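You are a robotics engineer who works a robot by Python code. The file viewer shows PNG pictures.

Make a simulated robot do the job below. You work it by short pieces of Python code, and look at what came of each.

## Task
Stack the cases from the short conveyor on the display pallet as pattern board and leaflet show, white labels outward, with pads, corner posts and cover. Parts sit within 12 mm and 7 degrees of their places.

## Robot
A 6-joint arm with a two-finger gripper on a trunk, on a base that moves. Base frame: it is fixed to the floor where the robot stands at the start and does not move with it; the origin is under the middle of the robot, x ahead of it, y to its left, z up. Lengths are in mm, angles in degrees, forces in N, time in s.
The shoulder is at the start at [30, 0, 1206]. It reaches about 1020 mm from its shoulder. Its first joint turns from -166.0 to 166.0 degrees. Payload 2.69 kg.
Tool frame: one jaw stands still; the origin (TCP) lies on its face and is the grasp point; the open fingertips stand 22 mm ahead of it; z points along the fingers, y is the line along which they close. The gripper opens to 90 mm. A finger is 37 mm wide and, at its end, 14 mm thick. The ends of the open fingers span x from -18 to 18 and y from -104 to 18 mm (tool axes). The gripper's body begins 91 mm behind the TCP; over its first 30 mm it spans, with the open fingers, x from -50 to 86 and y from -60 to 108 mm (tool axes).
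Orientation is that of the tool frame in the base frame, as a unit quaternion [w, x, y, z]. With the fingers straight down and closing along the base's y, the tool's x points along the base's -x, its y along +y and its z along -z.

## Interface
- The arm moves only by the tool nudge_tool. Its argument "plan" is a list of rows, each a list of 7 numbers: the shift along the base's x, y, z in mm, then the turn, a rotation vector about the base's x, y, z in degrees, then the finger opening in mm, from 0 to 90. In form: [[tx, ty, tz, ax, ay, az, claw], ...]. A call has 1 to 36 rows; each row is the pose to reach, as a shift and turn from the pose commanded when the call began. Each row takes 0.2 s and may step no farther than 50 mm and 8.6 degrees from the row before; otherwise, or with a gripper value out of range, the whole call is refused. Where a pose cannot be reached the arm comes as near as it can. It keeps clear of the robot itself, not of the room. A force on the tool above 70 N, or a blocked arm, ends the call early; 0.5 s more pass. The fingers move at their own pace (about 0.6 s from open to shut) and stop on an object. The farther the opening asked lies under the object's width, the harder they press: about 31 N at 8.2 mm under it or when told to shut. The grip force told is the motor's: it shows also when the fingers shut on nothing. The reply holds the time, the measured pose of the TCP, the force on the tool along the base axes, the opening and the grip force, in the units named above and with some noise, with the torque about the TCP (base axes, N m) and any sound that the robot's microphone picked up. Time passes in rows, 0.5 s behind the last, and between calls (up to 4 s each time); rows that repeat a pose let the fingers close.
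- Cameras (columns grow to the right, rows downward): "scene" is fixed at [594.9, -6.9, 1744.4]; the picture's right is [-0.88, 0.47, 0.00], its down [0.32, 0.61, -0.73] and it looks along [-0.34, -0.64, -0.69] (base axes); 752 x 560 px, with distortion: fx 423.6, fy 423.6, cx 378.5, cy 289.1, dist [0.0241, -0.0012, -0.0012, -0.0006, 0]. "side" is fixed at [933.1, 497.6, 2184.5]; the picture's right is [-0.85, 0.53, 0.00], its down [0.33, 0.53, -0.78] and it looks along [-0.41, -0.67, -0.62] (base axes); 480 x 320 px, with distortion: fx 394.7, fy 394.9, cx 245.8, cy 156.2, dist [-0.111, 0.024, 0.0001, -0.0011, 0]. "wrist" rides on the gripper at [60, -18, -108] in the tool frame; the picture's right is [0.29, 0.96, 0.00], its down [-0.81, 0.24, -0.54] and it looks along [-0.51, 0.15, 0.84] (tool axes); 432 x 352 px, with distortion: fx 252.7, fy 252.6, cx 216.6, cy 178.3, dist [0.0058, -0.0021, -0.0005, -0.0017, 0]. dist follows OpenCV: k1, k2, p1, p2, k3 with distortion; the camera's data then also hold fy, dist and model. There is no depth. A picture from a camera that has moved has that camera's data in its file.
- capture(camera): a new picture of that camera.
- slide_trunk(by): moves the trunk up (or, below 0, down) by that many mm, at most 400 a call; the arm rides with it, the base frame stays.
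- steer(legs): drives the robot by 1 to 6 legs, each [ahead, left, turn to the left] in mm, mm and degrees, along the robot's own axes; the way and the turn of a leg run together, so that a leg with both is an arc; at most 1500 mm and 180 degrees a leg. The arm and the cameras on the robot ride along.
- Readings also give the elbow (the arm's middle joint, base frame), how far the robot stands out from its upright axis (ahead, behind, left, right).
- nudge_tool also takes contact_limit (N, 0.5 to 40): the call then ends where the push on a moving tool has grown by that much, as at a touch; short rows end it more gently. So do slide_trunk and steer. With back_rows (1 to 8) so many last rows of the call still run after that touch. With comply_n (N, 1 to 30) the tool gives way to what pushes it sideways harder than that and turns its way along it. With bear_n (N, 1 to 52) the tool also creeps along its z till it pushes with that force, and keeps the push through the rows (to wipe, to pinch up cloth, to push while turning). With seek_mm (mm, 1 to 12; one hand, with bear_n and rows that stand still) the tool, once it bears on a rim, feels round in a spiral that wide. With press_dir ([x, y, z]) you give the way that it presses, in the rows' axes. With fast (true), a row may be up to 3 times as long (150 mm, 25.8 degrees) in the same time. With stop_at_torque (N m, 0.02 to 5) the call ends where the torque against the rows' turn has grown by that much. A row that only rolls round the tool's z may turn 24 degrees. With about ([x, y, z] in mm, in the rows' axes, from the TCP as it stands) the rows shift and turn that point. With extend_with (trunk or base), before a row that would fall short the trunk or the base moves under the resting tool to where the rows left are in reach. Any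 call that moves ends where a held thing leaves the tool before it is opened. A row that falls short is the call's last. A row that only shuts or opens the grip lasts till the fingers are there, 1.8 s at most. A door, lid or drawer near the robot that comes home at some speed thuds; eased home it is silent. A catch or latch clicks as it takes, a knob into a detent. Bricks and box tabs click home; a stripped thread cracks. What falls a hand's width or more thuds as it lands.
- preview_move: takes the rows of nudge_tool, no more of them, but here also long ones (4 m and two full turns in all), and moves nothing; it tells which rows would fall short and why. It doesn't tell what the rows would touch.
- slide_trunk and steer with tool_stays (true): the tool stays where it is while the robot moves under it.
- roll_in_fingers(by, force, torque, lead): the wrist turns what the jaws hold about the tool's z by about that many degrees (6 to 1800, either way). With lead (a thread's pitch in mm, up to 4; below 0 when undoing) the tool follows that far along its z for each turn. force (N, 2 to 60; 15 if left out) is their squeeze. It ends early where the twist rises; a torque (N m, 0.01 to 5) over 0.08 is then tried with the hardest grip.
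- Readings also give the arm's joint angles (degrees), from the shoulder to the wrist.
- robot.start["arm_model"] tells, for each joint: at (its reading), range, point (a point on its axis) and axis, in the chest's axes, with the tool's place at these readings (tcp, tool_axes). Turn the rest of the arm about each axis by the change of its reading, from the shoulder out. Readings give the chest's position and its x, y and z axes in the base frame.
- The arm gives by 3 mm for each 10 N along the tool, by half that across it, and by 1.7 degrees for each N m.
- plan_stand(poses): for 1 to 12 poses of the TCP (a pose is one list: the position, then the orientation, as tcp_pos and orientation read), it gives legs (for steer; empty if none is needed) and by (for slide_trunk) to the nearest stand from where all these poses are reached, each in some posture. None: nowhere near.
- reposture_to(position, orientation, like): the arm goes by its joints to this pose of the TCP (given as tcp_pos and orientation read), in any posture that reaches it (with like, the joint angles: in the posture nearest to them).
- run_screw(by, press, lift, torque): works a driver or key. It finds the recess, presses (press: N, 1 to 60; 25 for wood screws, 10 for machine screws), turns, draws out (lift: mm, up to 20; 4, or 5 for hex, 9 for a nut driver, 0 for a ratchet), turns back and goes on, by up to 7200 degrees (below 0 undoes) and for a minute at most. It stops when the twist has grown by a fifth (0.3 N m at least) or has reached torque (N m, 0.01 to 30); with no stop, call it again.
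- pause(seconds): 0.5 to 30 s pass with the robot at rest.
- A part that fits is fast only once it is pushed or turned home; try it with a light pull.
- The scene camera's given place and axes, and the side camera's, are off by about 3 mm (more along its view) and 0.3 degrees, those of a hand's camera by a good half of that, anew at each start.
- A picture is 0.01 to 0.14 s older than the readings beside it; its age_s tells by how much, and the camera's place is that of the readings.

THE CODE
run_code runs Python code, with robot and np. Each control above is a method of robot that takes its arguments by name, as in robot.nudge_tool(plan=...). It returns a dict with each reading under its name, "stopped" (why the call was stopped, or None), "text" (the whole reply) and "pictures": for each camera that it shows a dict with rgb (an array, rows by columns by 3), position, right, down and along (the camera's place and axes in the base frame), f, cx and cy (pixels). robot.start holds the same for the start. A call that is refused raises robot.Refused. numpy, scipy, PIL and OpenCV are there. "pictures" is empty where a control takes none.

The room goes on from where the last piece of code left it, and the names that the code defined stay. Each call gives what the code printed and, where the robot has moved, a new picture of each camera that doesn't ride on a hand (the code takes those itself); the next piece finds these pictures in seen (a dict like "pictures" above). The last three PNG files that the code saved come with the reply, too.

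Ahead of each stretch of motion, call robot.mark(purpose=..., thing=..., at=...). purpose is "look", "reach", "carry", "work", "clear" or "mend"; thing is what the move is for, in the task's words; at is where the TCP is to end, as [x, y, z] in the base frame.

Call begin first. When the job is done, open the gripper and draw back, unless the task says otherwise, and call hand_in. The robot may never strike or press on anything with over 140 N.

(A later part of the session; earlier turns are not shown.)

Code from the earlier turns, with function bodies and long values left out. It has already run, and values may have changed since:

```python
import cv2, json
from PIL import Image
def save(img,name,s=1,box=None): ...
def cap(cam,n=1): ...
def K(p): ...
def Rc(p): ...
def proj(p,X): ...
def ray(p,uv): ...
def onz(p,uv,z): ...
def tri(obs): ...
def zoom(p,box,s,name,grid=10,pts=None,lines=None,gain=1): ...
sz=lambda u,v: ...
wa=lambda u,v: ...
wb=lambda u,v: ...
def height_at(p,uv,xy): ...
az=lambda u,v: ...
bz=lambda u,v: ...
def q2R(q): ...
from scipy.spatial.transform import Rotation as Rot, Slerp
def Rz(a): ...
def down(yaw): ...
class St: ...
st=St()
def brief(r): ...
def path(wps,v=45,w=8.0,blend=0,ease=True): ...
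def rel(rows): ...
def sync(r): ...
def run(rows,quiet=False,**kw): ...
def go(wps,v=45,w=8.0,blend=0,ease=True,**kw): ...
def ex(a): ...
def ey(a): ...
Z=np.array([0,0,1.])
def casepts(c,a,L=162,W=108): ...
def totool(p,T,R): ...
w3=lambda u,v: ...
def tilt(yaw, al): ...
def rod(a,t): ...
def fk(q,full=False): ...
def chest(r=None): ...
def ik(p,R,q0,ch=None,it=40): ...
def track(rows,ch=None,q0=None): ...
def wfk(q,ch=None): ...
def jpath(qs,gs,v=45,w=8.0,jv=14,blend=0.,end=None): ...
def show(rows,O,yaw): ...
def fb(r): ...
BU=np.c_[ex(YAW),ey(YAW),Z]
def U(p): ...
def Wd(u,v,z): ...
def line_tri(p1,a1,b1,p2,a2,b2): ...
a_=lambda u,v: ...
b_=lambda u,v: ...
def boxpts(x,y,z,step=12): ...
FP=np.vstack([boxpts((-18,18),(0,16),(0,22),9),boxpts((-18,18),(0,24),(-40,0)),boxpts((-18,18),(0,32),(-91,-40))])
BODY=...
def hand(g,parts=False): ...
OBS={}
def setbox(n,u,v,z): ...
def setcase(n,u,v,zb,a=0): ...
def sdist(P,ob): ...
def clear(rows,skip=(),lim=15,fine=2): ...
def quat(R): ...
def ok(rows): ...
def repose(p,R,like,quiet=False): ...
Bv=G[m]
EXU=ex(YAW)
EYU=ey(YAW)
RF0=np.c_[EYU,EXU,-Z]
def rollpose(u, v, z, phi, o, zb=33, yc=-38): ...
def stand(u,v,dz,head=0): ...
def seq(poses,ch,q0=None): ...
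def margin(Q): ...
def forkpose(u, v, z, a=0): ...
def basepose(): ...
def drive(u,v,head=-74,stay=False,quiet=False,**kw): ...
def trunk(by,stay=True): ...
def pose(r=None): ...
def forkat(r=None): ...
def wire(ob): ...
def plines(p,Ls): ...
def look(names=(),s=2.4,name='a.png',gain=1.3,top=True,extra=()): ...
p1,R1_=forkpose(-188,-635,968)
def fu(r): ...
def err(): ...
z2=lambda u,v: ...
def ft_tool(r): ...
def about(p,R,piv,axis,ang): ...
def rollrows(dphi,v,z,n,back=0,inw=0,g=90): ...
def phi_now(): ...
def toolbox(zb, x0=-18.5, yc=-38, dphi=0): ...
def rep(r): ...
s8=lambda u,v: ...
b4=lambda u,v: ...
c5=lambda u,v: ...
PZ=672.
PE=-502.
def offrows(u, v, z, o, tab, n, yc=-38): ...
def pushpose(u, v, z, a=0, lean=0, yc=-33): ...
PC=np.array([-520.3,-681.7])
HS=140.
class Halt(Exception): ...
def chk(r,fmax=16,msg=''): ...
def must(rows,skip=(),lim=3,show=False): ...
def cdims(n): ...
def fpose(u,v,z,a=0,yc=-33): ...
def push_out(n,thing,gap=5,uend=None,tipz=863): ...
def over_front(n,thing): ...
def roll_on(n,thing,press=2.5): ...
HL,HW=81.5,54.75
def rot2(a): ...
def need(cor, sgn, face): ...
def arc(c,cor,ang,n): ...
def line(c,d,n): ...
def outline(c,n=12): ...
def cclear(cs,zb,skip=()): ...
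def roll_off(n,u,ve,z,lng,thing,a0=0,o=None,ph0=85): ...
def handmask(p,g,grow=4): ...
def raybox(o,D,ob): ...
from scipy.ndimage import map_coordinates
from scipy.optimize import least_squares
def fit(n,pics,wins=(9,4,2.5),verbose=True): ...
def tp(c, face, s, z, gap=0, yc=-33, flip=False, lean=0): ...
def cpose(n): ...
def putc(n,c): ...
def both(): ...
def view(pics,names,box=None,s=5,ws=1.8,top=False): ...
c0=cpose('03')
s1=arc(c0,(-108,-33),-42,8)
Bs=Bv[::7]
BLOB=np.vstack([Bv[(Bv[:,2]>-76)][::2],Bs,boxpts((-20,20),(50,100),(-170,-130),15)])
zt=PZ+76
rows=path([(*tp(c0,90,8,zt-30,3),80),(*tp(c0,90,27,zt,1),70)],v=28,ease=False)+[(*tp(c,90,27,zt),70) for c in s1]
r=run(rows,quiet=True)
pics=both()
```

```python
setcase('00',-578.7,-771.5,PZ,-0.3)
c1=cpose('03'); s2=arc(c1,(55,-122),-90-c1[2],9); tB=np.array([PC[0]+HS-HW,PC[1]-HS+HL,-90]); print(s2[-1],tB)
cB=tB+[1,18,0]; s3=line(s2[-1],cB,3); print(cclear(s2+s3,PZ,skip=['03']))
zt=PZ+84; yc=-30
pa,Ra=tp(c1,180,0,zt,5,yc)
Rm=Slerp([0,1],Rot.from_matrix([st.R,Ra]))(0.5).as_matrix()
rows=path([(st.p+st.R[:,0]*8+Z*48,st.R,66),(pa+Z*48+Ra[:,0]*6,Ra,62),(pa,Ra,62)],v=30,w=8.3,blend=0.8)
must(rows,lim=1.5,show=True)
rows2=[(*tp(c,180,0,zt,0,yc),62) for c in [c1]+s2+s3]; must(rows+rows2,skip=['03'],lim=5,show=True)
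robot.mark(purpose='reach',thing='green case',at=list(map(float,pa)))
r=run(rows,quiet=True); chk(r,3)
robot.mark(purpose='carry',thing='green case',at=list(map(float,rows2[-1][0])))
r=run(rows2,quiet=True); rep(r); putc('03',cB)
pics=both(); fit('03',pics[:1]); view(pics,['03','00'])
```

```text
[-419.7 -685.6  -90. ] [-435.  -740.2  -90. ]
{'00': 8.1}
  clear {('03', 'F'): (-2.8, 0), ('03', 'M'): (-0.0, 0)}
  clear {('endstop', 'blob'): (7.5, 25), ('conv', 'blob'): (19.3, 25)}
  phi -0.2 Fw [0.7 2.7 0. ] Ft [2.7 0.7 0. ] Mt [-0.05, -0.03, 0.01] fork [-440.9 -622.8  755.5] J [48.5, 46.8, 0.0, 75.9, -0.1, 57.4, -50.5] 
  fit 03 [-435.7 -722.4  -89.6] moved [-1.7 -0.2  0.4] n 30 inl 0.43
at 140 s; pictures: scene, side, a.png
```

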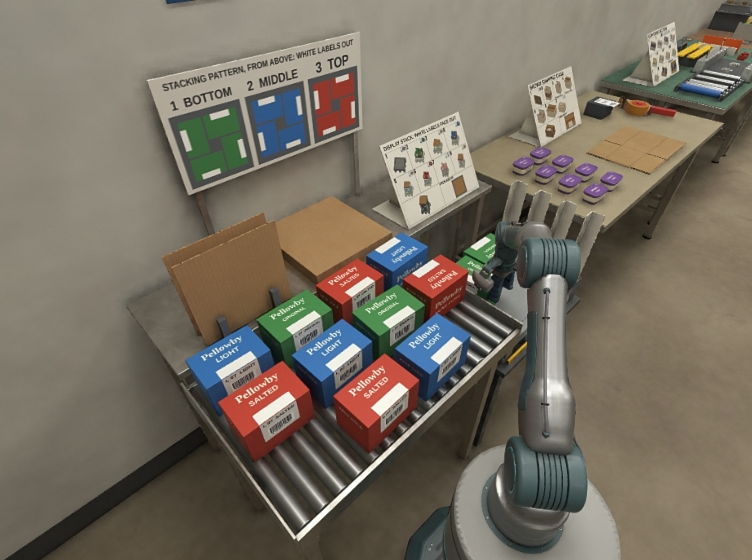

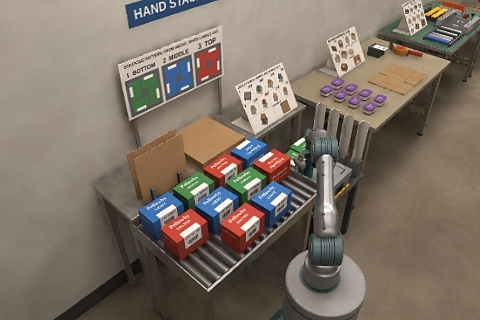

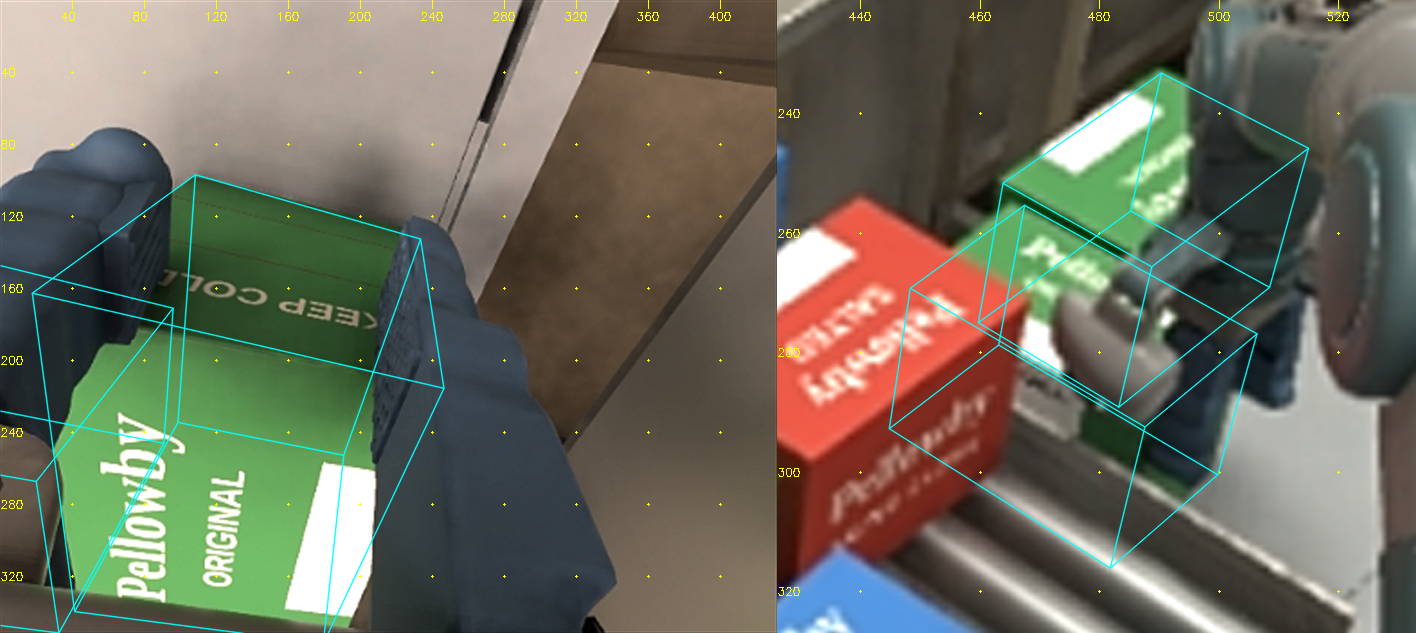

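```python
d=tB-cpose('03')+[0,1,0]
r=go([(st.p+EXU*d[0]+EYU*d[1],st.R,62)],v=10,quiet=True); rep(r); putc('03',tB+[0,1,0])
robot.mark(purpose='clear',thing='green case',at=list(map(float,forkpose(-440,-600,985)[0])))
rows=path([(st.p+EYU*10+Z*20,st.R,66),(*forkpose(-445,-615,860),80),(*forkpose(-445,-580,985),90)],v=45,blend=0.7); must(rows,lim=1)
r=run(rows,quiet=True)
pics=both(); fit('03',pics[:1]); fit('00',pics[:1]); view(pics,['03','00'])
```

```text
phi -0.3 Fw [1.2 3.6 0.3] Ft [ 3.6  1.2 -0.3] Mt [-0.02, -0.04, 0.11] fork [-440.4 -638.8  755.9] J [47.3, 48.3, 0.0, 73.0, -0.1, 58.7, -49.2] 
  fit 03 [-433.4 -739.6  -87.9] moved [ 1.6 -0.4  2.1] n 121 inl 0.92
  fit 00 [-579.1 -771.5   -1. ] moved [-0.4  0.  -0.7] n 112 inl 0.91
at 143 s; pictures: scene, side, a.png
```

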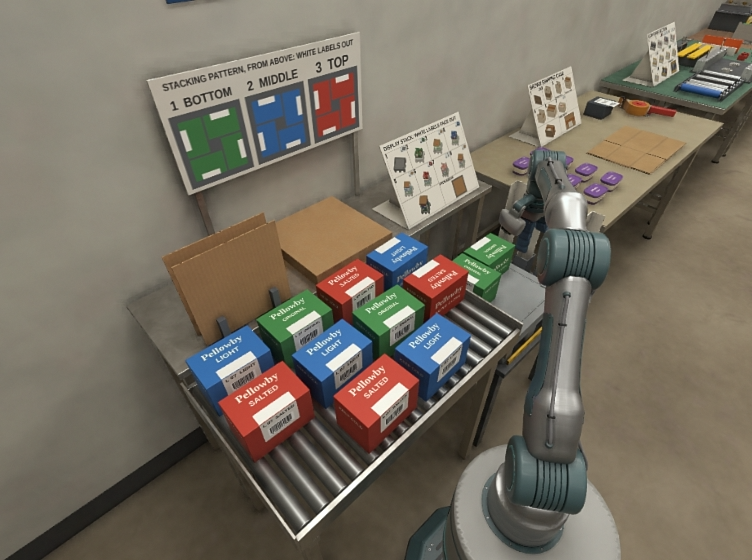

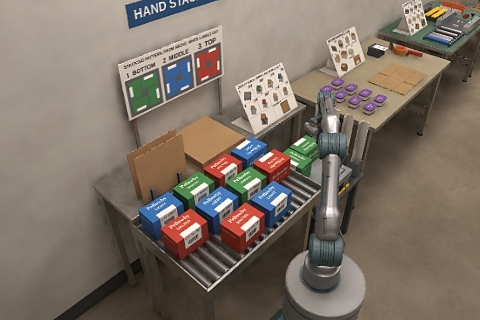

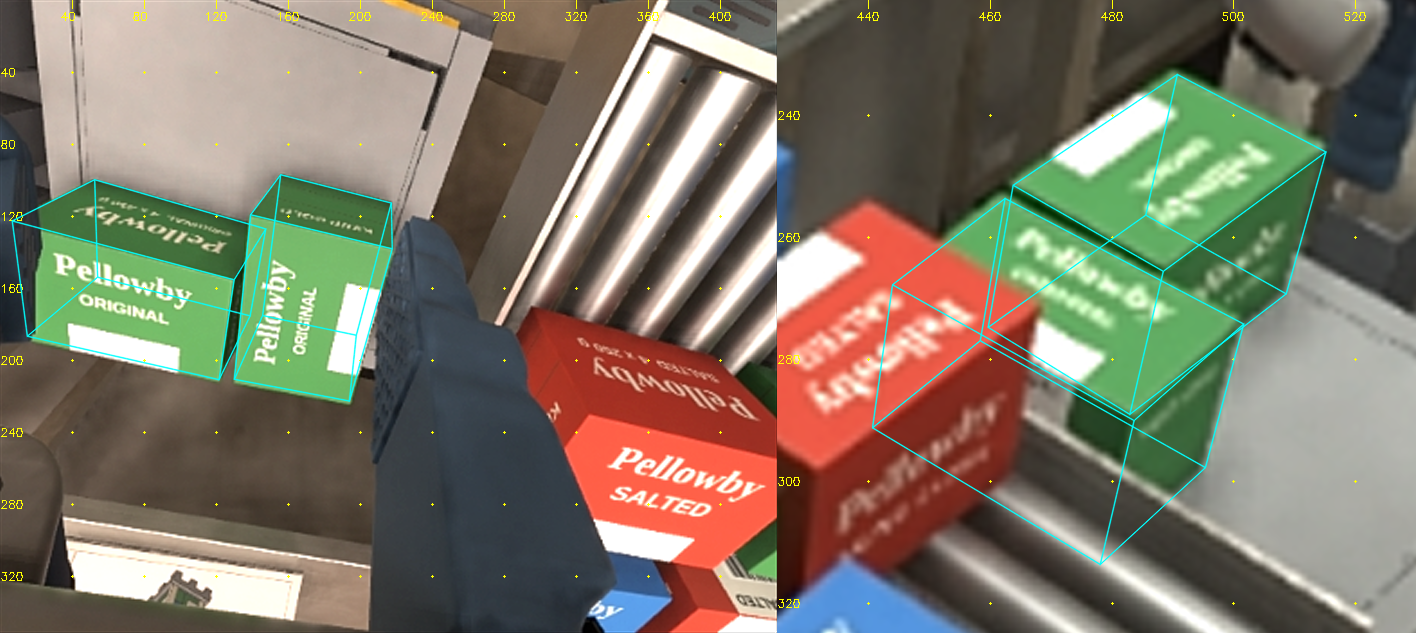

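```python
Sx=cap('scene',6)
for n in ['01','02','10','11','12','13','20','21','22','23']: fit(n,[Sx],wins=(5,3))
def hookpose(u,v,z,lean=12,a=0):
    # fixed fingertip's inner edge at (u,v,z); hand leans toward its fixed side so that the open jaw rides over the cases
    R=Rz(a)@rod(EYU,np.radians(lean))@RF0; return Wd(u,v,z)-R[:,2]*22,R
def hand(g,parts=False):
    th=np.radians(np.interp(g,[0,45,70,90],[-25,3,19,32])); pv=np.array([0,-52,-80.])
    M=boxpts((-18,18),(-12,8),(0,np.interp(g,[0,45,70,90],[112,105,104,101])),9)@rod(np.array([1.,0,0]),th).T+pv
    return dict(F=FP,M=M,body=BODY,blob=BLOB) if parts else np.vstack([FP,M,BODY,BLOB])
BODY=np.vstack([boxpts((-50,35),(-68,25),(-135,-85),15),boxpts((35,86),(-45,10),(-140,-92),15),boxpts((-52,52),(-52,52),(-290,-135),25)])
c=cpose('01'); p0,Rh=hookpose(c[0]+HL+3.5,c[1]+3,914); print(U(Rh[:,2]))
robot.mark(purpose='reach',thing='blue case',at=list(map(float,p0)))
r=drive(400,-175,-76)
rows=path([(p0+Z*36,Rh,90)],v=40); must(rows,show=True)
r=run(rows,quiet=True); rep(r)
w=cap('wrist',2); fit('01',[w],wins=(5,3)); fit('02',[w],wins=(5,3)); view([w],['01','02'],top=True,ws=2.2)
```

```text
fit 01 [   7.1 -558.     1.8] moved [-0.1 -0.7 -0.1] n 170 inl 0.99
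  fit 02 [ 199.6 -558.7    1.6] moved [ 0.  -1.  -0.3] n 198 inl 1.00
  fit 10 [-186.8 -713.3   -0.6] moved [-0.7 -0.2 -0.8] n 150 inl 1.00
  fit 11 [   6.1 -714.6   -3. ] moved [-0.7 -1.  -0.6] n 143 inl 0.99
  fit 12 [ 198.6 -715.4    1.8] moved [ 0.3  0.7 -0.3] n 161 inl 0.98
  fit 13 [ 390.5 -716.    -1.5] moved [1.  0.5 0.1] n 198 inl 0.99
  fit 20 [-187.5 -869.9    2. ] moved [-2.9 -1.1 -0.6] n 122 inl 0.99
  fit 21 [   5.1 -870.9    1.8] moved [ 0.2 -0.9 -0.8] n 130 inl 1.00
  fit 22 [ 197.8 -871.8   -0.2] moved [-0.2 -1.3 -0.1] n 149 inl 0.99
  fit 23 [ 389.4 -872.9   -1.6] moved [ 0.  -2.4  0.2] n 167 inl 1.00
[-0.2  0.  -1. ]
t 145.5 tcp [51.3, -594.9, 1007.3] F [-0.4, 0.9, 0.0] M [-0.03, 0.01, 0.0] open 88.8 0.1 J [51.7, 34.1, 0.0, 62.7, 0.0, 83.4, -53.5] stop None
  base [ 400.2 -176. ] -75.7 tcp [-114.7 -586.  1007.3]
  clear {('01', 'F'): (15.1, 6), ('02', 'F'): (15.2, 6)}
  phi -0.2 Fw [-0.4  0.1 -0.2] Ft [ 0.1 -0.3  0.3] Mt [-0.02, -0.01, -0.06] fork [  54.3 -554.9  957.7] J [34.1, 5.2, 0.0, 111.7, -11.8, 56.6, -29.8] 
  fit 01 [   4.3 -557.5    2.8] moved [-2.7  0.5  1. ] n 100 inl 0.76
  fit 02 [ 195.6 -558.9    1.1] moved [-4.  -0.2 -0.5] n 77 inl 0.87
at 147 s; pictures: scene, side, a.png
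```

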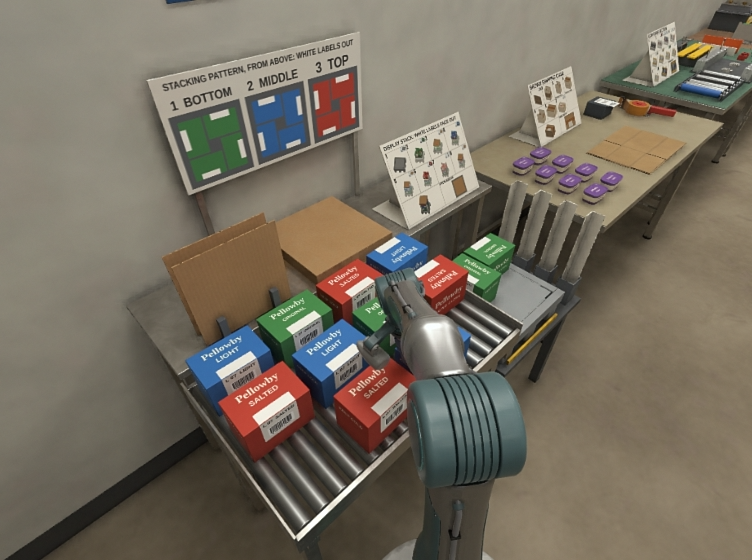

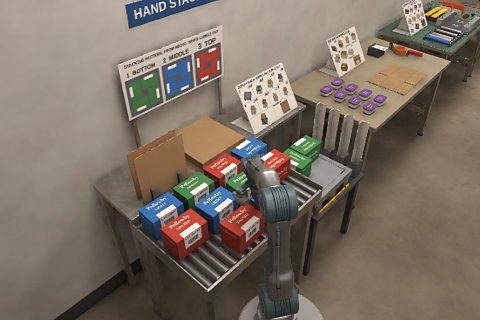

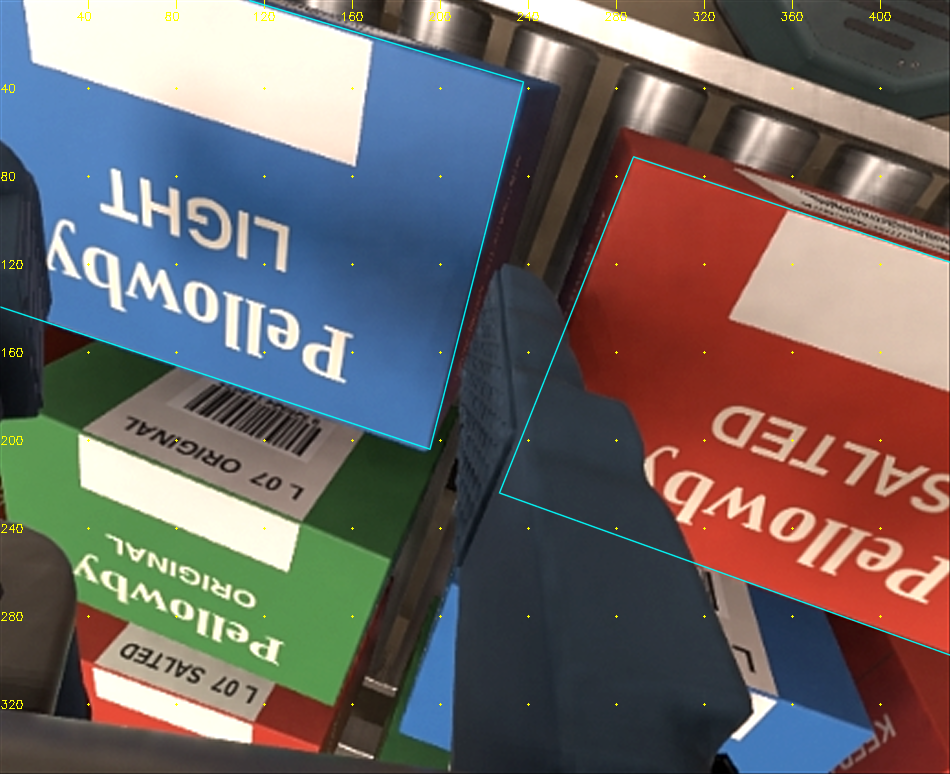

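```python
def tipat(r=None):
    p,R=pose(r); return U(p+R[:,2]*22)
c=cpose('01'); p0,Rh=hookpose(c[0]+HL+3.2,c[1]+2,915); e=err(); e[2]=0
rows=path([(p0+e+Z*20,Rh,90),(p0+e,Rh,90)],v=20); must(rows,lim=1,show=True)
r=run(rows,quiet=True); chk(r,3); print(tipat())
p1,_=hookpose(-195+HL,c[1]+2,915)
robot.mark(purpose='carry',thing='blue case',at=list(map(float,p1)))
rows=path([(p1,Rh,90)],v=24); must(rows,skip=['01'],show=True)
r=run(rows,quiet=True); rep(r); print(tipat()); putc('01',[-195,c[1]+1,0])
pics=both(); fit('01',pics); view(pics,['01'],top=True)
```

```text
clear {('01', 'F'): (2.9, 1), ('02', 'F'): (-3.5, 3), ('01', 'M'): (12.4, 3)}
every row is in reach {('02', 'F'): (-3.5, 3)}
Traceback (most recent call last):
  File "code60", line 5, in <module>
    rows=path([(p0+e+Z*20,Rh,90),(p0+e,Rh,90)],v=20); must(rows,lim=1,show=True)
                                                      ~~~~^^^^^^^^^^^^^^^^^^^^^^
  File "code52", line 9, in must
    if not t.startswith('every') or bad: print(t,bad); raise Halt('path')
                                                       ^^^^^^^^^^^^^^^^^^
Halt: path
at 147 s; pictures: scene, side
```

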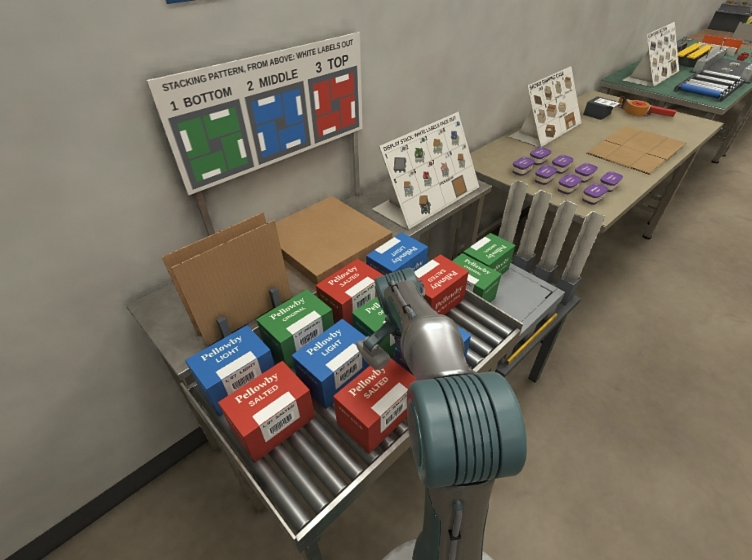

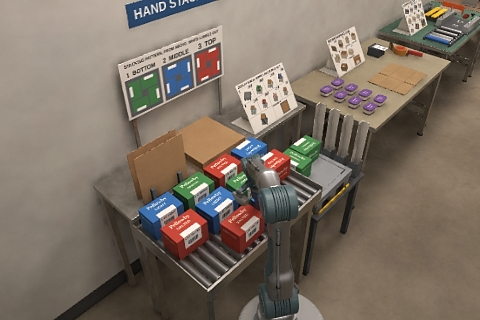

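```python
FP=np.vstack([boxpts((-18,18),(0,15),(-20,22),7),boxpts((-18,18),(0,22),(-91,-20),10)])
rows=path([(p0+e+Z*20,Rh,90),(p0+e,Rh,90)],v=20); must(rows,lim=1,show=True)
r=run(rows,quiet=True); chk(r,3); print(tipat())
p1,_=hookpose(-195+HL,c[1]+2,915)
robot.mark(purpose='carry',thing='blue case',at=list(map(float,p1)))
rows=path([(p1,Rh,90)],v=24); must(rows,skip=['01'],show=True)
r=run(rows,quiet=True); rep(r); print(tipat()); putc('01',[-195,c[1]+1,0])
pics=both(); fit('01',pics); view(pics,['01'],top=True)
```

```text
clear {('01', 'F'): (2.9, 1), ('02', 'F'): (5.0, 3), ('01', 'M'): (12.4, 3)}
[  90.  -556.3  915.8]
  clear {('02', 'F'): (8.6, 0)}
  phi -0.1 Fw [ 4.5 -1.5 -1.6] Ft [-1.5  4.7  0.7] Mt [-0.05, -0.07, -0.06] fork [-150.2 -555.8  922.8] J [50.8, 26.5, 0.0, 86.9, -8.5, 57.6, -48.5] 
[-113.  -555.9  915.1]
  fit 01 [-197.4 -556.5    0.6] moved [-2.4  0.   0.6] n 96 inl 0.68
at 151 s; pictures: scene, side, a.png
```

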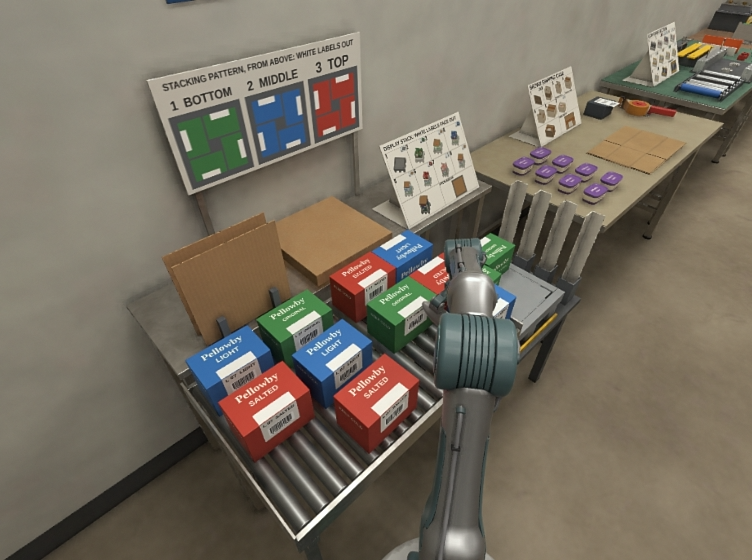

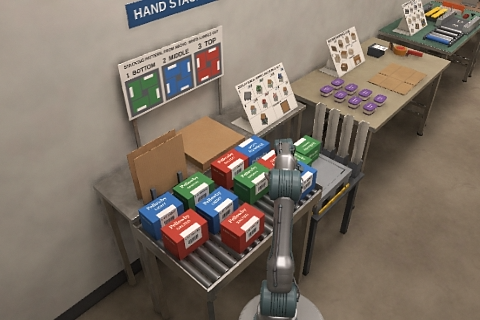

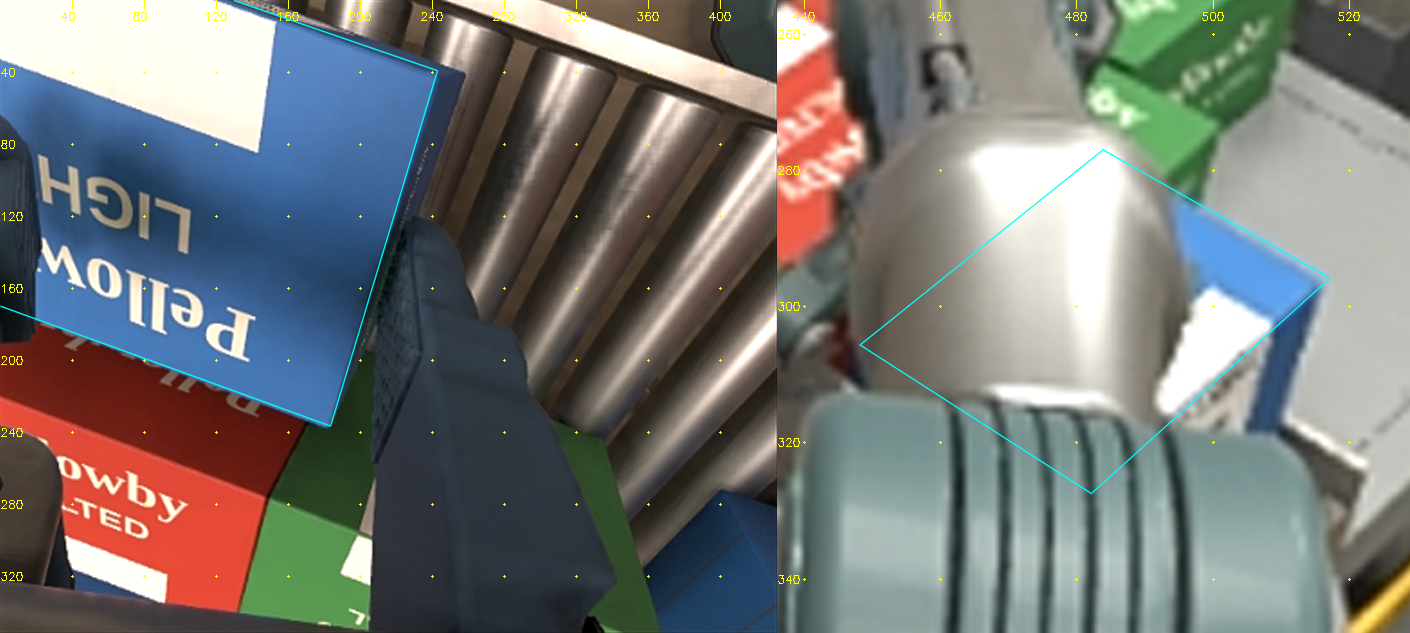

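```python
robot.mark(purpose='reach',thing='green case',at=list(map(float,forkpose(-35,-791,863)[0])))
Sx=cap('scene',6)
for n,du in [('11',-45),('21',-45),('10',-18),('20',-18)]:
    c=cpose(n); putc(n,c+[du,0,0])
for n in ['02','10','11','12','13','20','21','22','23']: fit(n,[Sx],wins=(12,6,3))
view([Sx],['02','10','11','12','13','20','21','22','23'],box=(180,215,480,470),top=True,ws=2.6)
```

```text
fit 02 [ 199.9 -558.9    1.9] moved [4.3 0.  0.8] n 172 inl 1.00
  fit 10 [-208.1 -713.6    0.1] moved [-3.4 -0.3  0.7] n 22 inl 1.00
  fit 11 [ -43.9 -713.4   -0.4] moved [-5.   1.2  2.6] n 147 inl 0.99
  fit 12 [ 198.8 -715.5    1.9] moved [ 0.1 -0.2  0.1] n 162 inl 0.98
  fit 13 [ 390.5 -715.9   -1.5] moved [ 0.  0. -0.] n 196 inl 0.99
  fit 20 [-210.1 -870.    -0.6] moved [-4.6 -0.1 -2.6] n 96 inl 1.00
  fit 21 [ -44.6 -871.4    0.5] moved [-4.7 -0.5 -1.3] n 174 inl 1.00
  fit 22 [ 197.9 -871.9   -0.2] moved [ 0.1 -0.1  0. ] n 150 inl 0.99
  fit 23 [ 389.5 -872.9   -1.5] moved [0.  0.  0.1] n 168 inl 0.99
at 151 s; pictures: a.png
```

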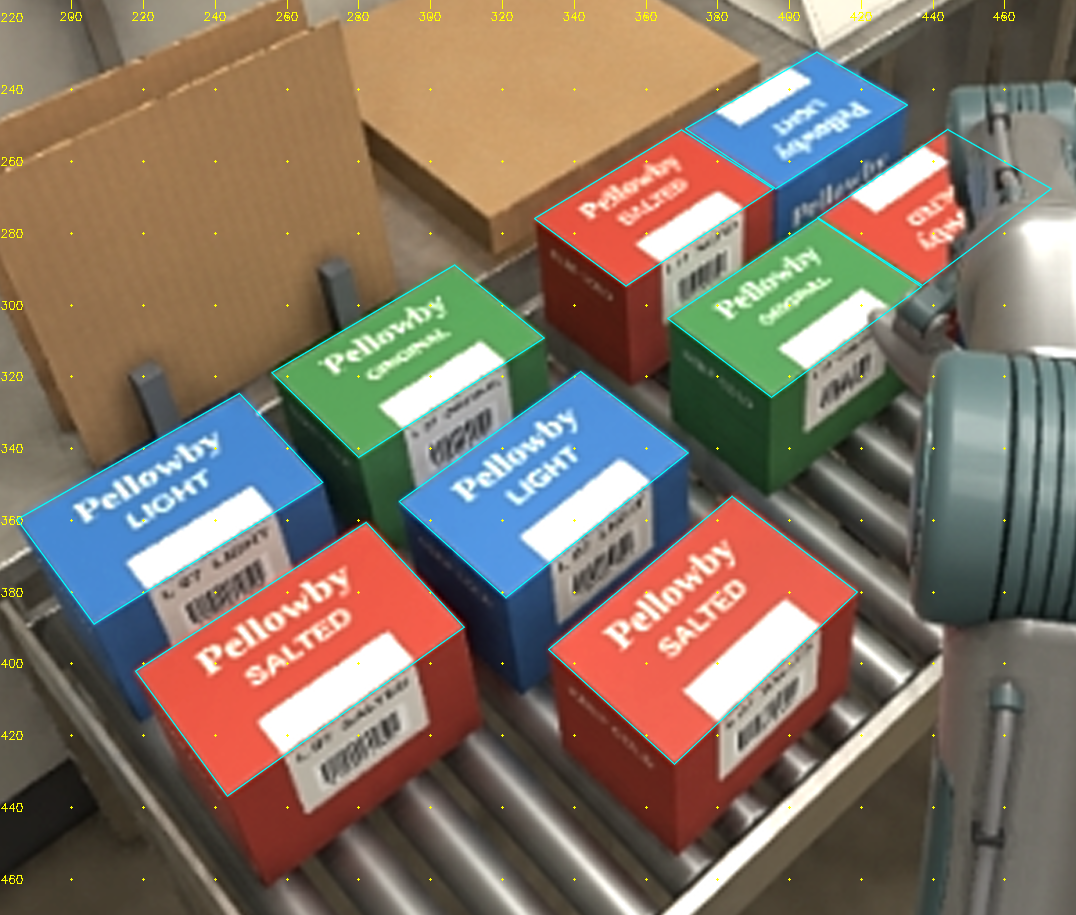

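```python
def push_out(n,thing,gap=5,uend=None,tipz=863,via=(),pre=(),check=True):
    u,v,a,hd,lng=cdims(n); o=24 if lng else 46; g=70 if lng else 60; yc=-33 if lng else -28
    d=Rz(a)@np.array([0,-(hd+18.5+gap),0]); uend=u if uend is None else uend
    pa,Ra=fpose(u+d[0],v+d[1],tipz,a,yc); vf=-469+o; pb,Rb=fpose(uend,vf-2*hd-18.5,tipz,0,yc)
    robot.mark(purpose='reach',thing=thing,at=list(map(float,pa)))
    top=pa+Z*(950-tipz)
    rows=path(list(pre)+[(top,Ra,g)],v=42,blend=0.5); must(rows,lim=1.5); r=run(rows,quiet=True); chk(r,4,'hover'); e=err(); e[2]=0
    if check:
        w=cap('wrist',2); x0=cpose(n); x=fit(n,[w],wins=(6,3))
        if x is not None:
            if np.abs(x-x0).max()>8: view([w],[n],top=True); raise Halt('fit')
            u,v,a,hd,lng=cdims(n); d=Rz(a)@np.array([0,-(hd+18.5+gap),0]); pa,Ra=fpose(u+d[0],v+d[1],tipz,a,yc)
    rows=path([(pa+e+Z*(938-tipz),Ra,g),(pa+e,Ra,g)],v=35); must(rows,lim=0.5)
    r=run(rows,quiet=True); chk(r,4,'descent')
    robot.mark(purpose='carry',thing=thing,at=list(map(float,pb)))
    rows=path([(*fpose(uu,vv-hd-18.5,tipz,0,yc),g) for uu,vv in via]+[(pb,Rb,g)],v=20,blend=0.5); must(rows,skip=[n],lim=2)
    r=run(rows[:-4],quiet=True); chk(r,9,'push'); r=run(rows[-4:],quiet=True); chk(r,9,'push'); rep(r)
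    p,R=pose(); fk_=U(p+R@np.array([0,yc,22])); vf=fk_[1]+18.5+2*hd
    OBS[n]=(np.array([fk_[0],vf-hd,822+56.5]),OBS[n][1],OBS[n][2]-a); print('  face at',round(vf,1))
def lift_over(n,thing):
    u,v,a,hd,lng=cdims(n); g=90 if lng else 66; yc=-38 if lng else -31; vf=v+hd
    p4,R4=fpose(u,vf+18.5+8,960,0,yc)
    robot.mark(purpose='reach',thing=thing,at=list(map(float,p4-Z*132)))
    up=st.p-EYU*4; up[2]=958+22
    rows=path([(up,st.R,st.g),(p4,R4,g)],v=42,blend=0.45); must(rows,lim=1); r=run(rows,quiet=True); chk(r,4,'over')
push_out('11','green case',uend=-5,via=[(-12,-672)],pre=[(st.p+EXU*4+Z*42,st.R,90)])
lift_over('11','green case')
pics=both(); fit('11',pics[:1]); view(pics,['11','01'],top=True)
```

```text
fit 11 [ -44.3 -713.2   -0.4] moved [-0.4  0.2  0. ] n 35 inl 0.97
  phi -0.1 Fw [-0.4 -4.5  2.1] Ft [-4.4 -0.5 -2.1] Mt [0.06, 0.07, -0.18] fork [ -10.  -573.9  863.8] J [43.3, 21.5, 0.0, 102.3, 0.0, 55.9, -45.2] 
  face at -445.9
  fit 11 [ -17.8 -503.4   -0.3] moved [-12.7  -2.8  -0.3] n 74 inl 0.81
at 160 s; pictures: scene, side, a.png
```

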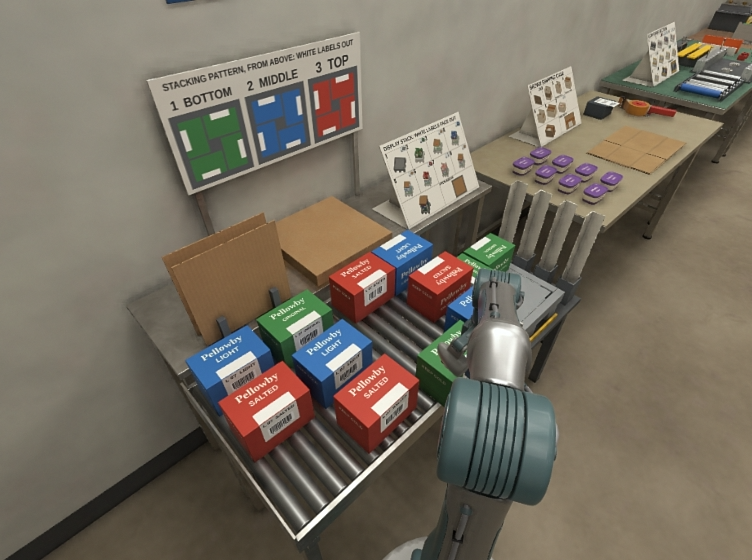

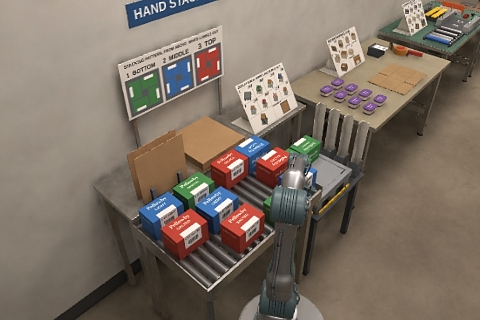

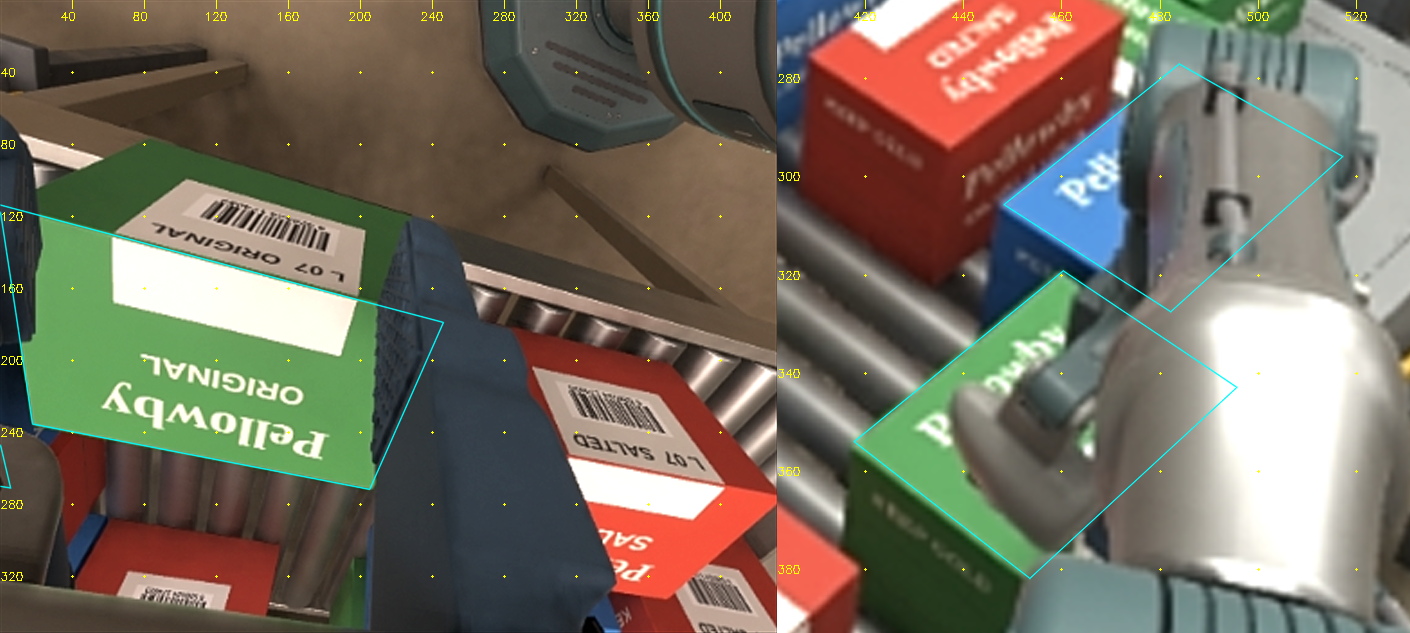

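```python
def down_front(n,thing,refit=True):
    u,v,a,hd,lng=cdims(n); g=90 if lng else 66; yc=-38 if lng else -31; vf=v+hd
    p4,R4=fpose(u,vf+18.5+3.5,840,0,yc)
    robot.mark(purpose='reach',thing=thing,at=list(map(float,p4)))
    rows=path([(p4+EYU*5+Z*115,R4,g),(p4+EYU*3+Z*60,R4,g),(p4,R4,g)],v=42,blend=0.45); must(rows,lim=1)
    r=run(rows,quiet=True); chk(r,4,'front'); e=err()
    r=run([(st.p+np.r_[e[:2],0]*min(1,d/8)-EYU*min(1,d/8)-Z*d,st.R,g) for d in np.arange(4,25,4)],contact_limit=2.5,quiet=True); rep(r)
    if not r['stopped'] or not 823<forkat()[2]<833: raise Halt('toe')
r=drive(535,-170,-76)
down_front('11','green case'); roll_on('11','green case')
W19=look([],extra=toolbox(30,-18.5),s=1.6)
```

```text
t 161.5 tcp [271.6, -349.4, 983.2] F [-1.0, -1.0, -0.4] M [0.02, 0.0, 0.0] open 89.0 0.2 J [57.8, 3.8, 0.0, 110.7, -0.2, 65.6, -59.5] stop None
  base [ 536.3 -169.4] -76.4 tcp [ 164.8 -410.7  983.2]
  phi 0.2 Fw [-0.3  1.2  1.8] Ft [ 1.2 -0.3 -1.8] Mt [-0.01, -0.02, 0.03] fork [ -21.  -427.8  826.4] J [64.0, 29.4, 0.0, 95.9, 0.3, 54.6, -66.5] stopped in row 5: the force on the tool changed by as much as was asked; the commanded pose now lies on the row's line, as far along as the tool got
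  phi 39.4 Fw [-1.3  6.   1.2] Ft [ 3.9 -1.3 -4.7] Mt [0.05, -0.21, 0.17] fork [ -19.2 -432.9  794.6] J [80.1, 32.0, 0.0, 108.7, 56.2, 49.1, -124.4] 
  phi 88.6 Fw [ -1.6   1.  -11.2] Ft [11.2 -1.8 -0.7] Mt [-0.02, -0.27, 0.41] fork [ -20.6 -391.6  782.5] J [95.2, 55.8, 0.0, 105.3, 82.7, 91.0, -160.7] 
  weight 11.2 CoM y,z -37.0 -24.0
at 170 s; pictures: scene, side, a.png
```

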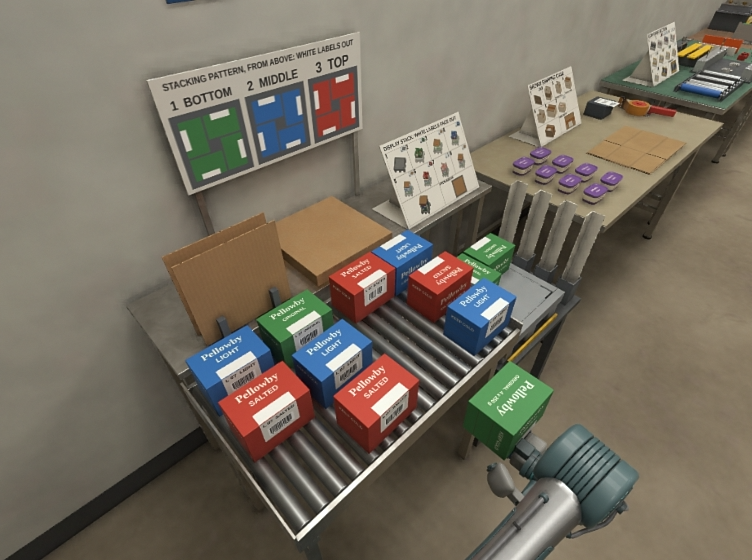

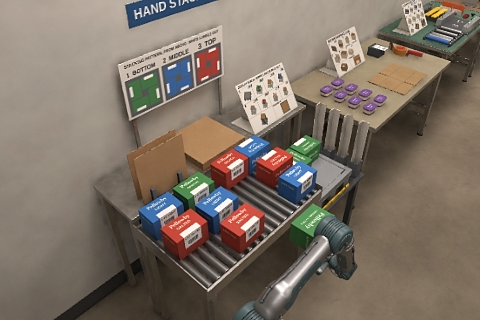

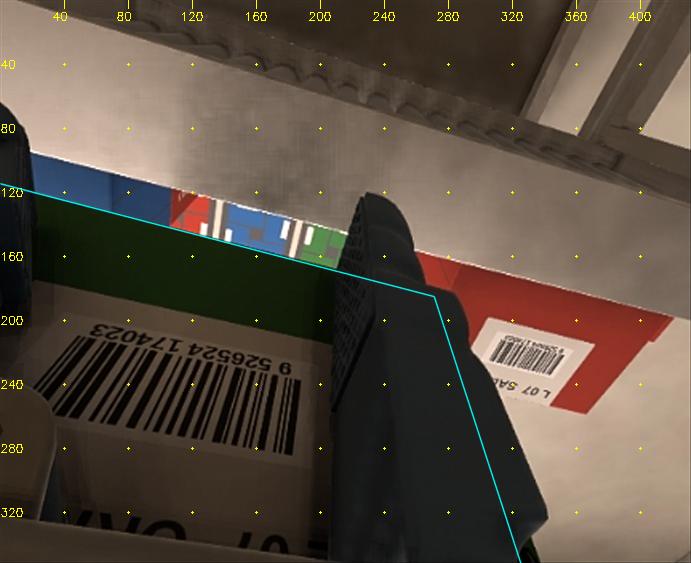

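```python
def push_in(n,t,thing,zt,face=90,g=70,yc=-33,via=(),skip=(),lean=0,v=16):
    c0=cpose(n); cs=[np.array(x,float) for x in via]+[np.array(t,float)]
    first=c0+(cs[0]-c0)*min(0.3,8/np.linalg.norm((cs[0]-c0)[:2])); first[2]=c0[2]
    rows=path([(*tp(first,face,0,zt,0,yc),g)]+[(*tp(c,face,0,zt,0,yc,lean=lean),g) for c in cs],v=v,blend=0.4)
    must(rows,skip=[n]+list(skip),lim=4); print('  case clear',cclear(line(c0,cs[0],5)+cs,OBS[n][0][2]-56.5,skip=[n]))
    robot.mark(purpose='carry',thing=thing,at=list(map(float,rows[-1][0])))
    r=run(rows,quiet=True); rep(r); chk(r,10,'push in'); putc(n,t)
def leave(u,v,z=985,g=90):
    robot.mark(purpose='clear',thing='case',at=list(map(float,forkpose(u,v,z)[0])))
    b=st.p+st.R[:,0]*10+Z*15; rows=path([(b,st.R,st.g),(b+Z*90,st.R,st.g),(*forkpose(u,v,z),g)],v=45,blend=0.7); must(rows,lim=1)
    r=run(rows,quiet=True); chk(r,4,'leave')
r=drive(125,-170,-76)
roll_off('11',-472,PE,PZ,True,'green case')
tN=[PC[0]+HS-HL,PC[1]+HS-HW,0]
push_in('11',tN,'green case',PZ+26)
leave(-445,-510)
pics=both(); [fit(n,pics[:1]) for n in('11','03','00')]; print(tN); view(pics,['11','03','00'],top=True)
```

```text
t 184.2 tcp [-274.3, -469.2, 784.1] F [-0.6, -0.2, -10.0] M [-0.19, -0.45, -0.02] open 88.6 0.2 J [95.1, 55.8, 0.0, 105.4, 82.7, 91.0, -160.7] stop None
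  base [ 121.  -172.7] -75.9 tcp [-393.  -375.4  784.1]
  joints (10, 6, 36, 0)
  phi 43.9 Fw [ 1.9  8.5 -4.1] Ft [ 9.   1.8 -2.9] Mt [-0.09, -0.07, 0.32] fork [-472.3 -463.5  649.1] J [79.6, 53.0, 0.0, 99.0, 70.2, 46.8, -139.9] 
  phi 0.2 Fw [-1.3  3.4  5.5] Ft [ 3.4 -1.3 -5.5] Mt [-0.19, -0.45, 0.02] fork [-472.6 -459.   682.1] J [63.2, 46.7, 0.0, 89.8, 0.1, 43.1, -65.0] 
  case at [-472.6 -531.7  728.5]
  case clear {'03': 5.2}
  phi -0.1 Fw [-0.6  3.8  1.1] Ft [ 3.8 -0.6 -1.1] Mt [0.06, -0.12, 0.16] fork [-467.1 -523.6  697.8] J [57.7, 48.3, 0.0, 83.4, -0.1, 48.1, -59.4] 
  fit 11 [-462.9 -597.4   -0.1] moved [-1.1 -0.9 -0.1] n 129 inl 0.91
  fit 03 [-433.9 -740.1  -87.7] moved [-0.5 -0.5  0.3] n 92 inl 0.99
  fit 00 [-579.6 -771.    -1.1] moved [-0.5  0.5 -0.1] n 107 inl 0.95
[np.float64(-461.79999999999995), np.float64(-596.45), 0]
at 194 s; pictures: scene, side, a.png
```

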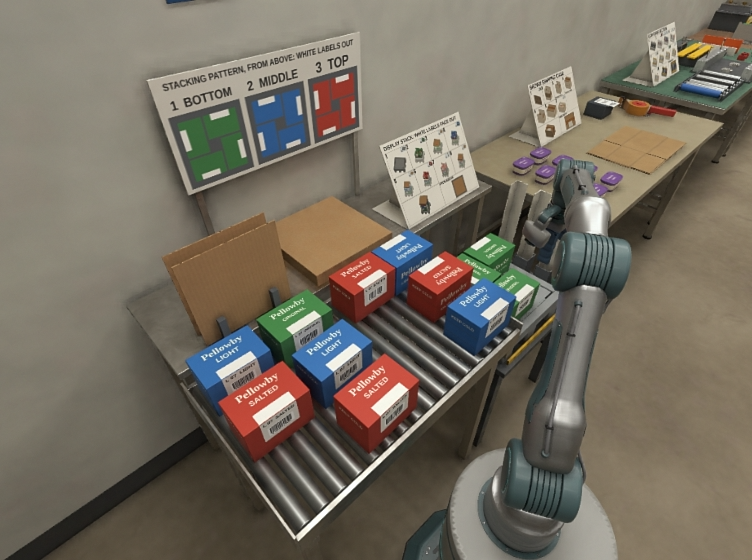

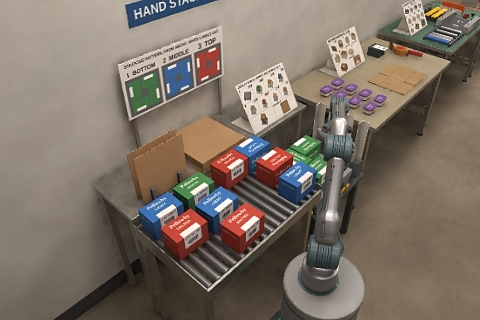

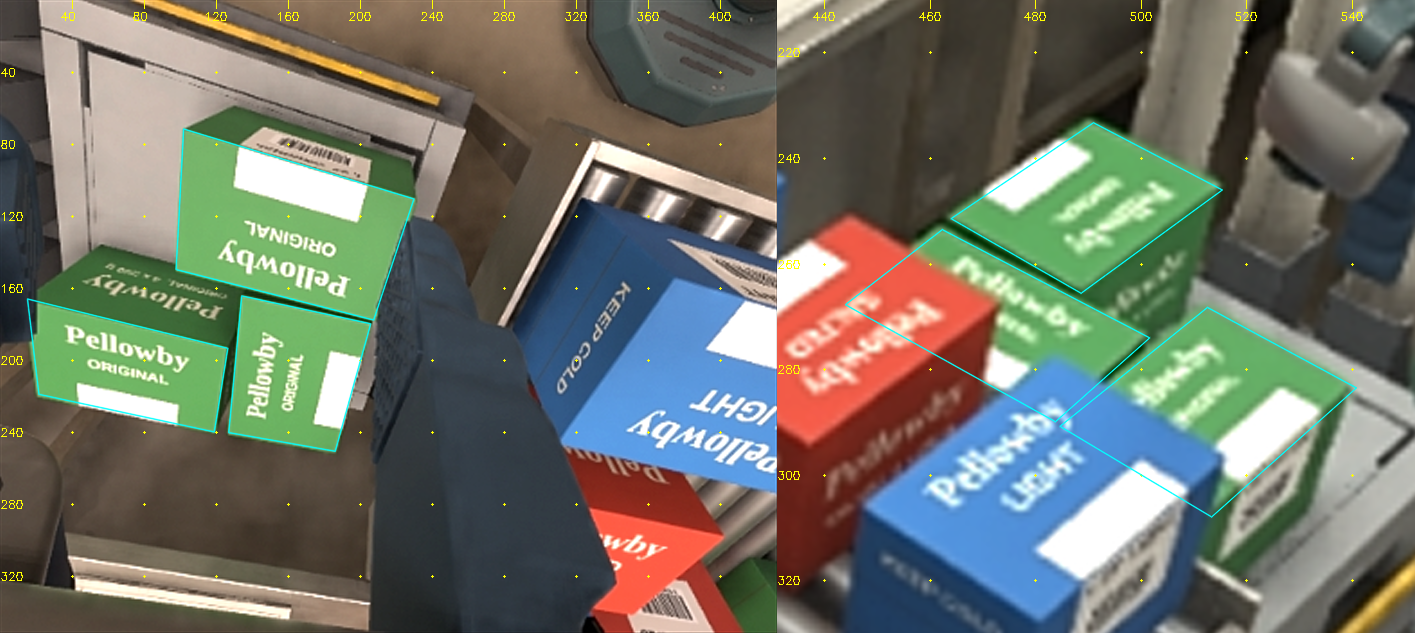

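```python
def survey(names,box=(180,215,530,500),wins=(10,5,3),show=True):
    Sx=cap('scene',6)
    for n in names: fit(n,[Sx],wins=wins)
    if show: view([Sx],names,box=box,top=True,ws=2.2)
survey(['01','02','10','12','13','20','21','22','23'],show=False)
c=cpose('12'); p0,Rh=hookpose(c[0]+HL+3,c[1]+2,915)
robot.mark(purpose='reach',thing='blue case',at=list(map(float,p0)))
r=drive(430,-178,-76)
rows=path([(p0+Z*36,Rh,90)],v=45); must(rows,show=True)
r=run(rows,quiet=True); rep(r)
w=cap('wrist',2); fit('12',[w],wins=(5,3)); fit('13',[w],wins=(5,3)); view([w],['12','13','22'],top=True,ws=1.8)
```

```text
fit 01 [-194.2 -557.7   -0.1] moved [ 3.2 -1.1 -0.7] n 198 inl 0.99
  fit 02 [ 199.8 -558.8    1.8] moved [-0.   0.1 -0.1] n 198 inl 1.00
  fit 10 [-208.6 -712.9    0.3] moved [-0.5  0.7  0.2] n 161 inl 0.99
  fit 12 [ 198.8 -715.5    1.9] moved [0.1 0.  0. ] n 162 inl 0.98
  fit 13 [ 390.5 -715.9   -1.5] moved [0. 0. 0.] n 198 inl 0.99
  fit 20 [-209.8 -870.3   -1.2] moved [ 0.3 -0.3 -0.6] n 131 inl 1.00
  fit 21 [ -42.1 -870.9    0.4] moved [ 2.5  0.6 -0.1] n 198 inl 1.00
  fit 22 [ 198.  -871.9   -0.1] moved [ 0.1 -0.   0. ] n 151 inl 0.98
  fit 23 [ 389.4 -872.9   -1.5] moved [-0. -0. -0.] n 168 inl 0.99
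t 196.0 tcp [38.5, -525.3, 1006.1] F [0.1, 0.9, -0.4] M [0.03, 0.02, 0.02] open 88.2 0.0 J [57.8, 29.4, 0.0, 70.7, -0.1, 79.9, -59.7] stop None
  base [ 423.  -176.9] -75.9 tcp [-107.8 -515.6 1006.1]
  clear {('12', 'F'): (15.0, 10), ('13', 'F'): (16.6, 11)}
  phi -0.4 Fw [-0.   0.6  0. ] Ft [ 0.6 -0.   0. ] Mt [-0.03, -0.01, -0.02] fork [ 245.7 -711.3  959.7] J [7.3, 16.3, 0.0, 96.7, -13.2, 65.8, -3.7] 
  fit 12 [ 199.1 -716.     2.7] moved [ 0.3 -0.5  0.7] n 83 inl 0.80
  fit 13 [ 389.9 -716.5   -2.2] moved [-0.6 -0.6 -0.7] n 79 inl 0.77
at 199 s; pictures: scene, side, a.png
```

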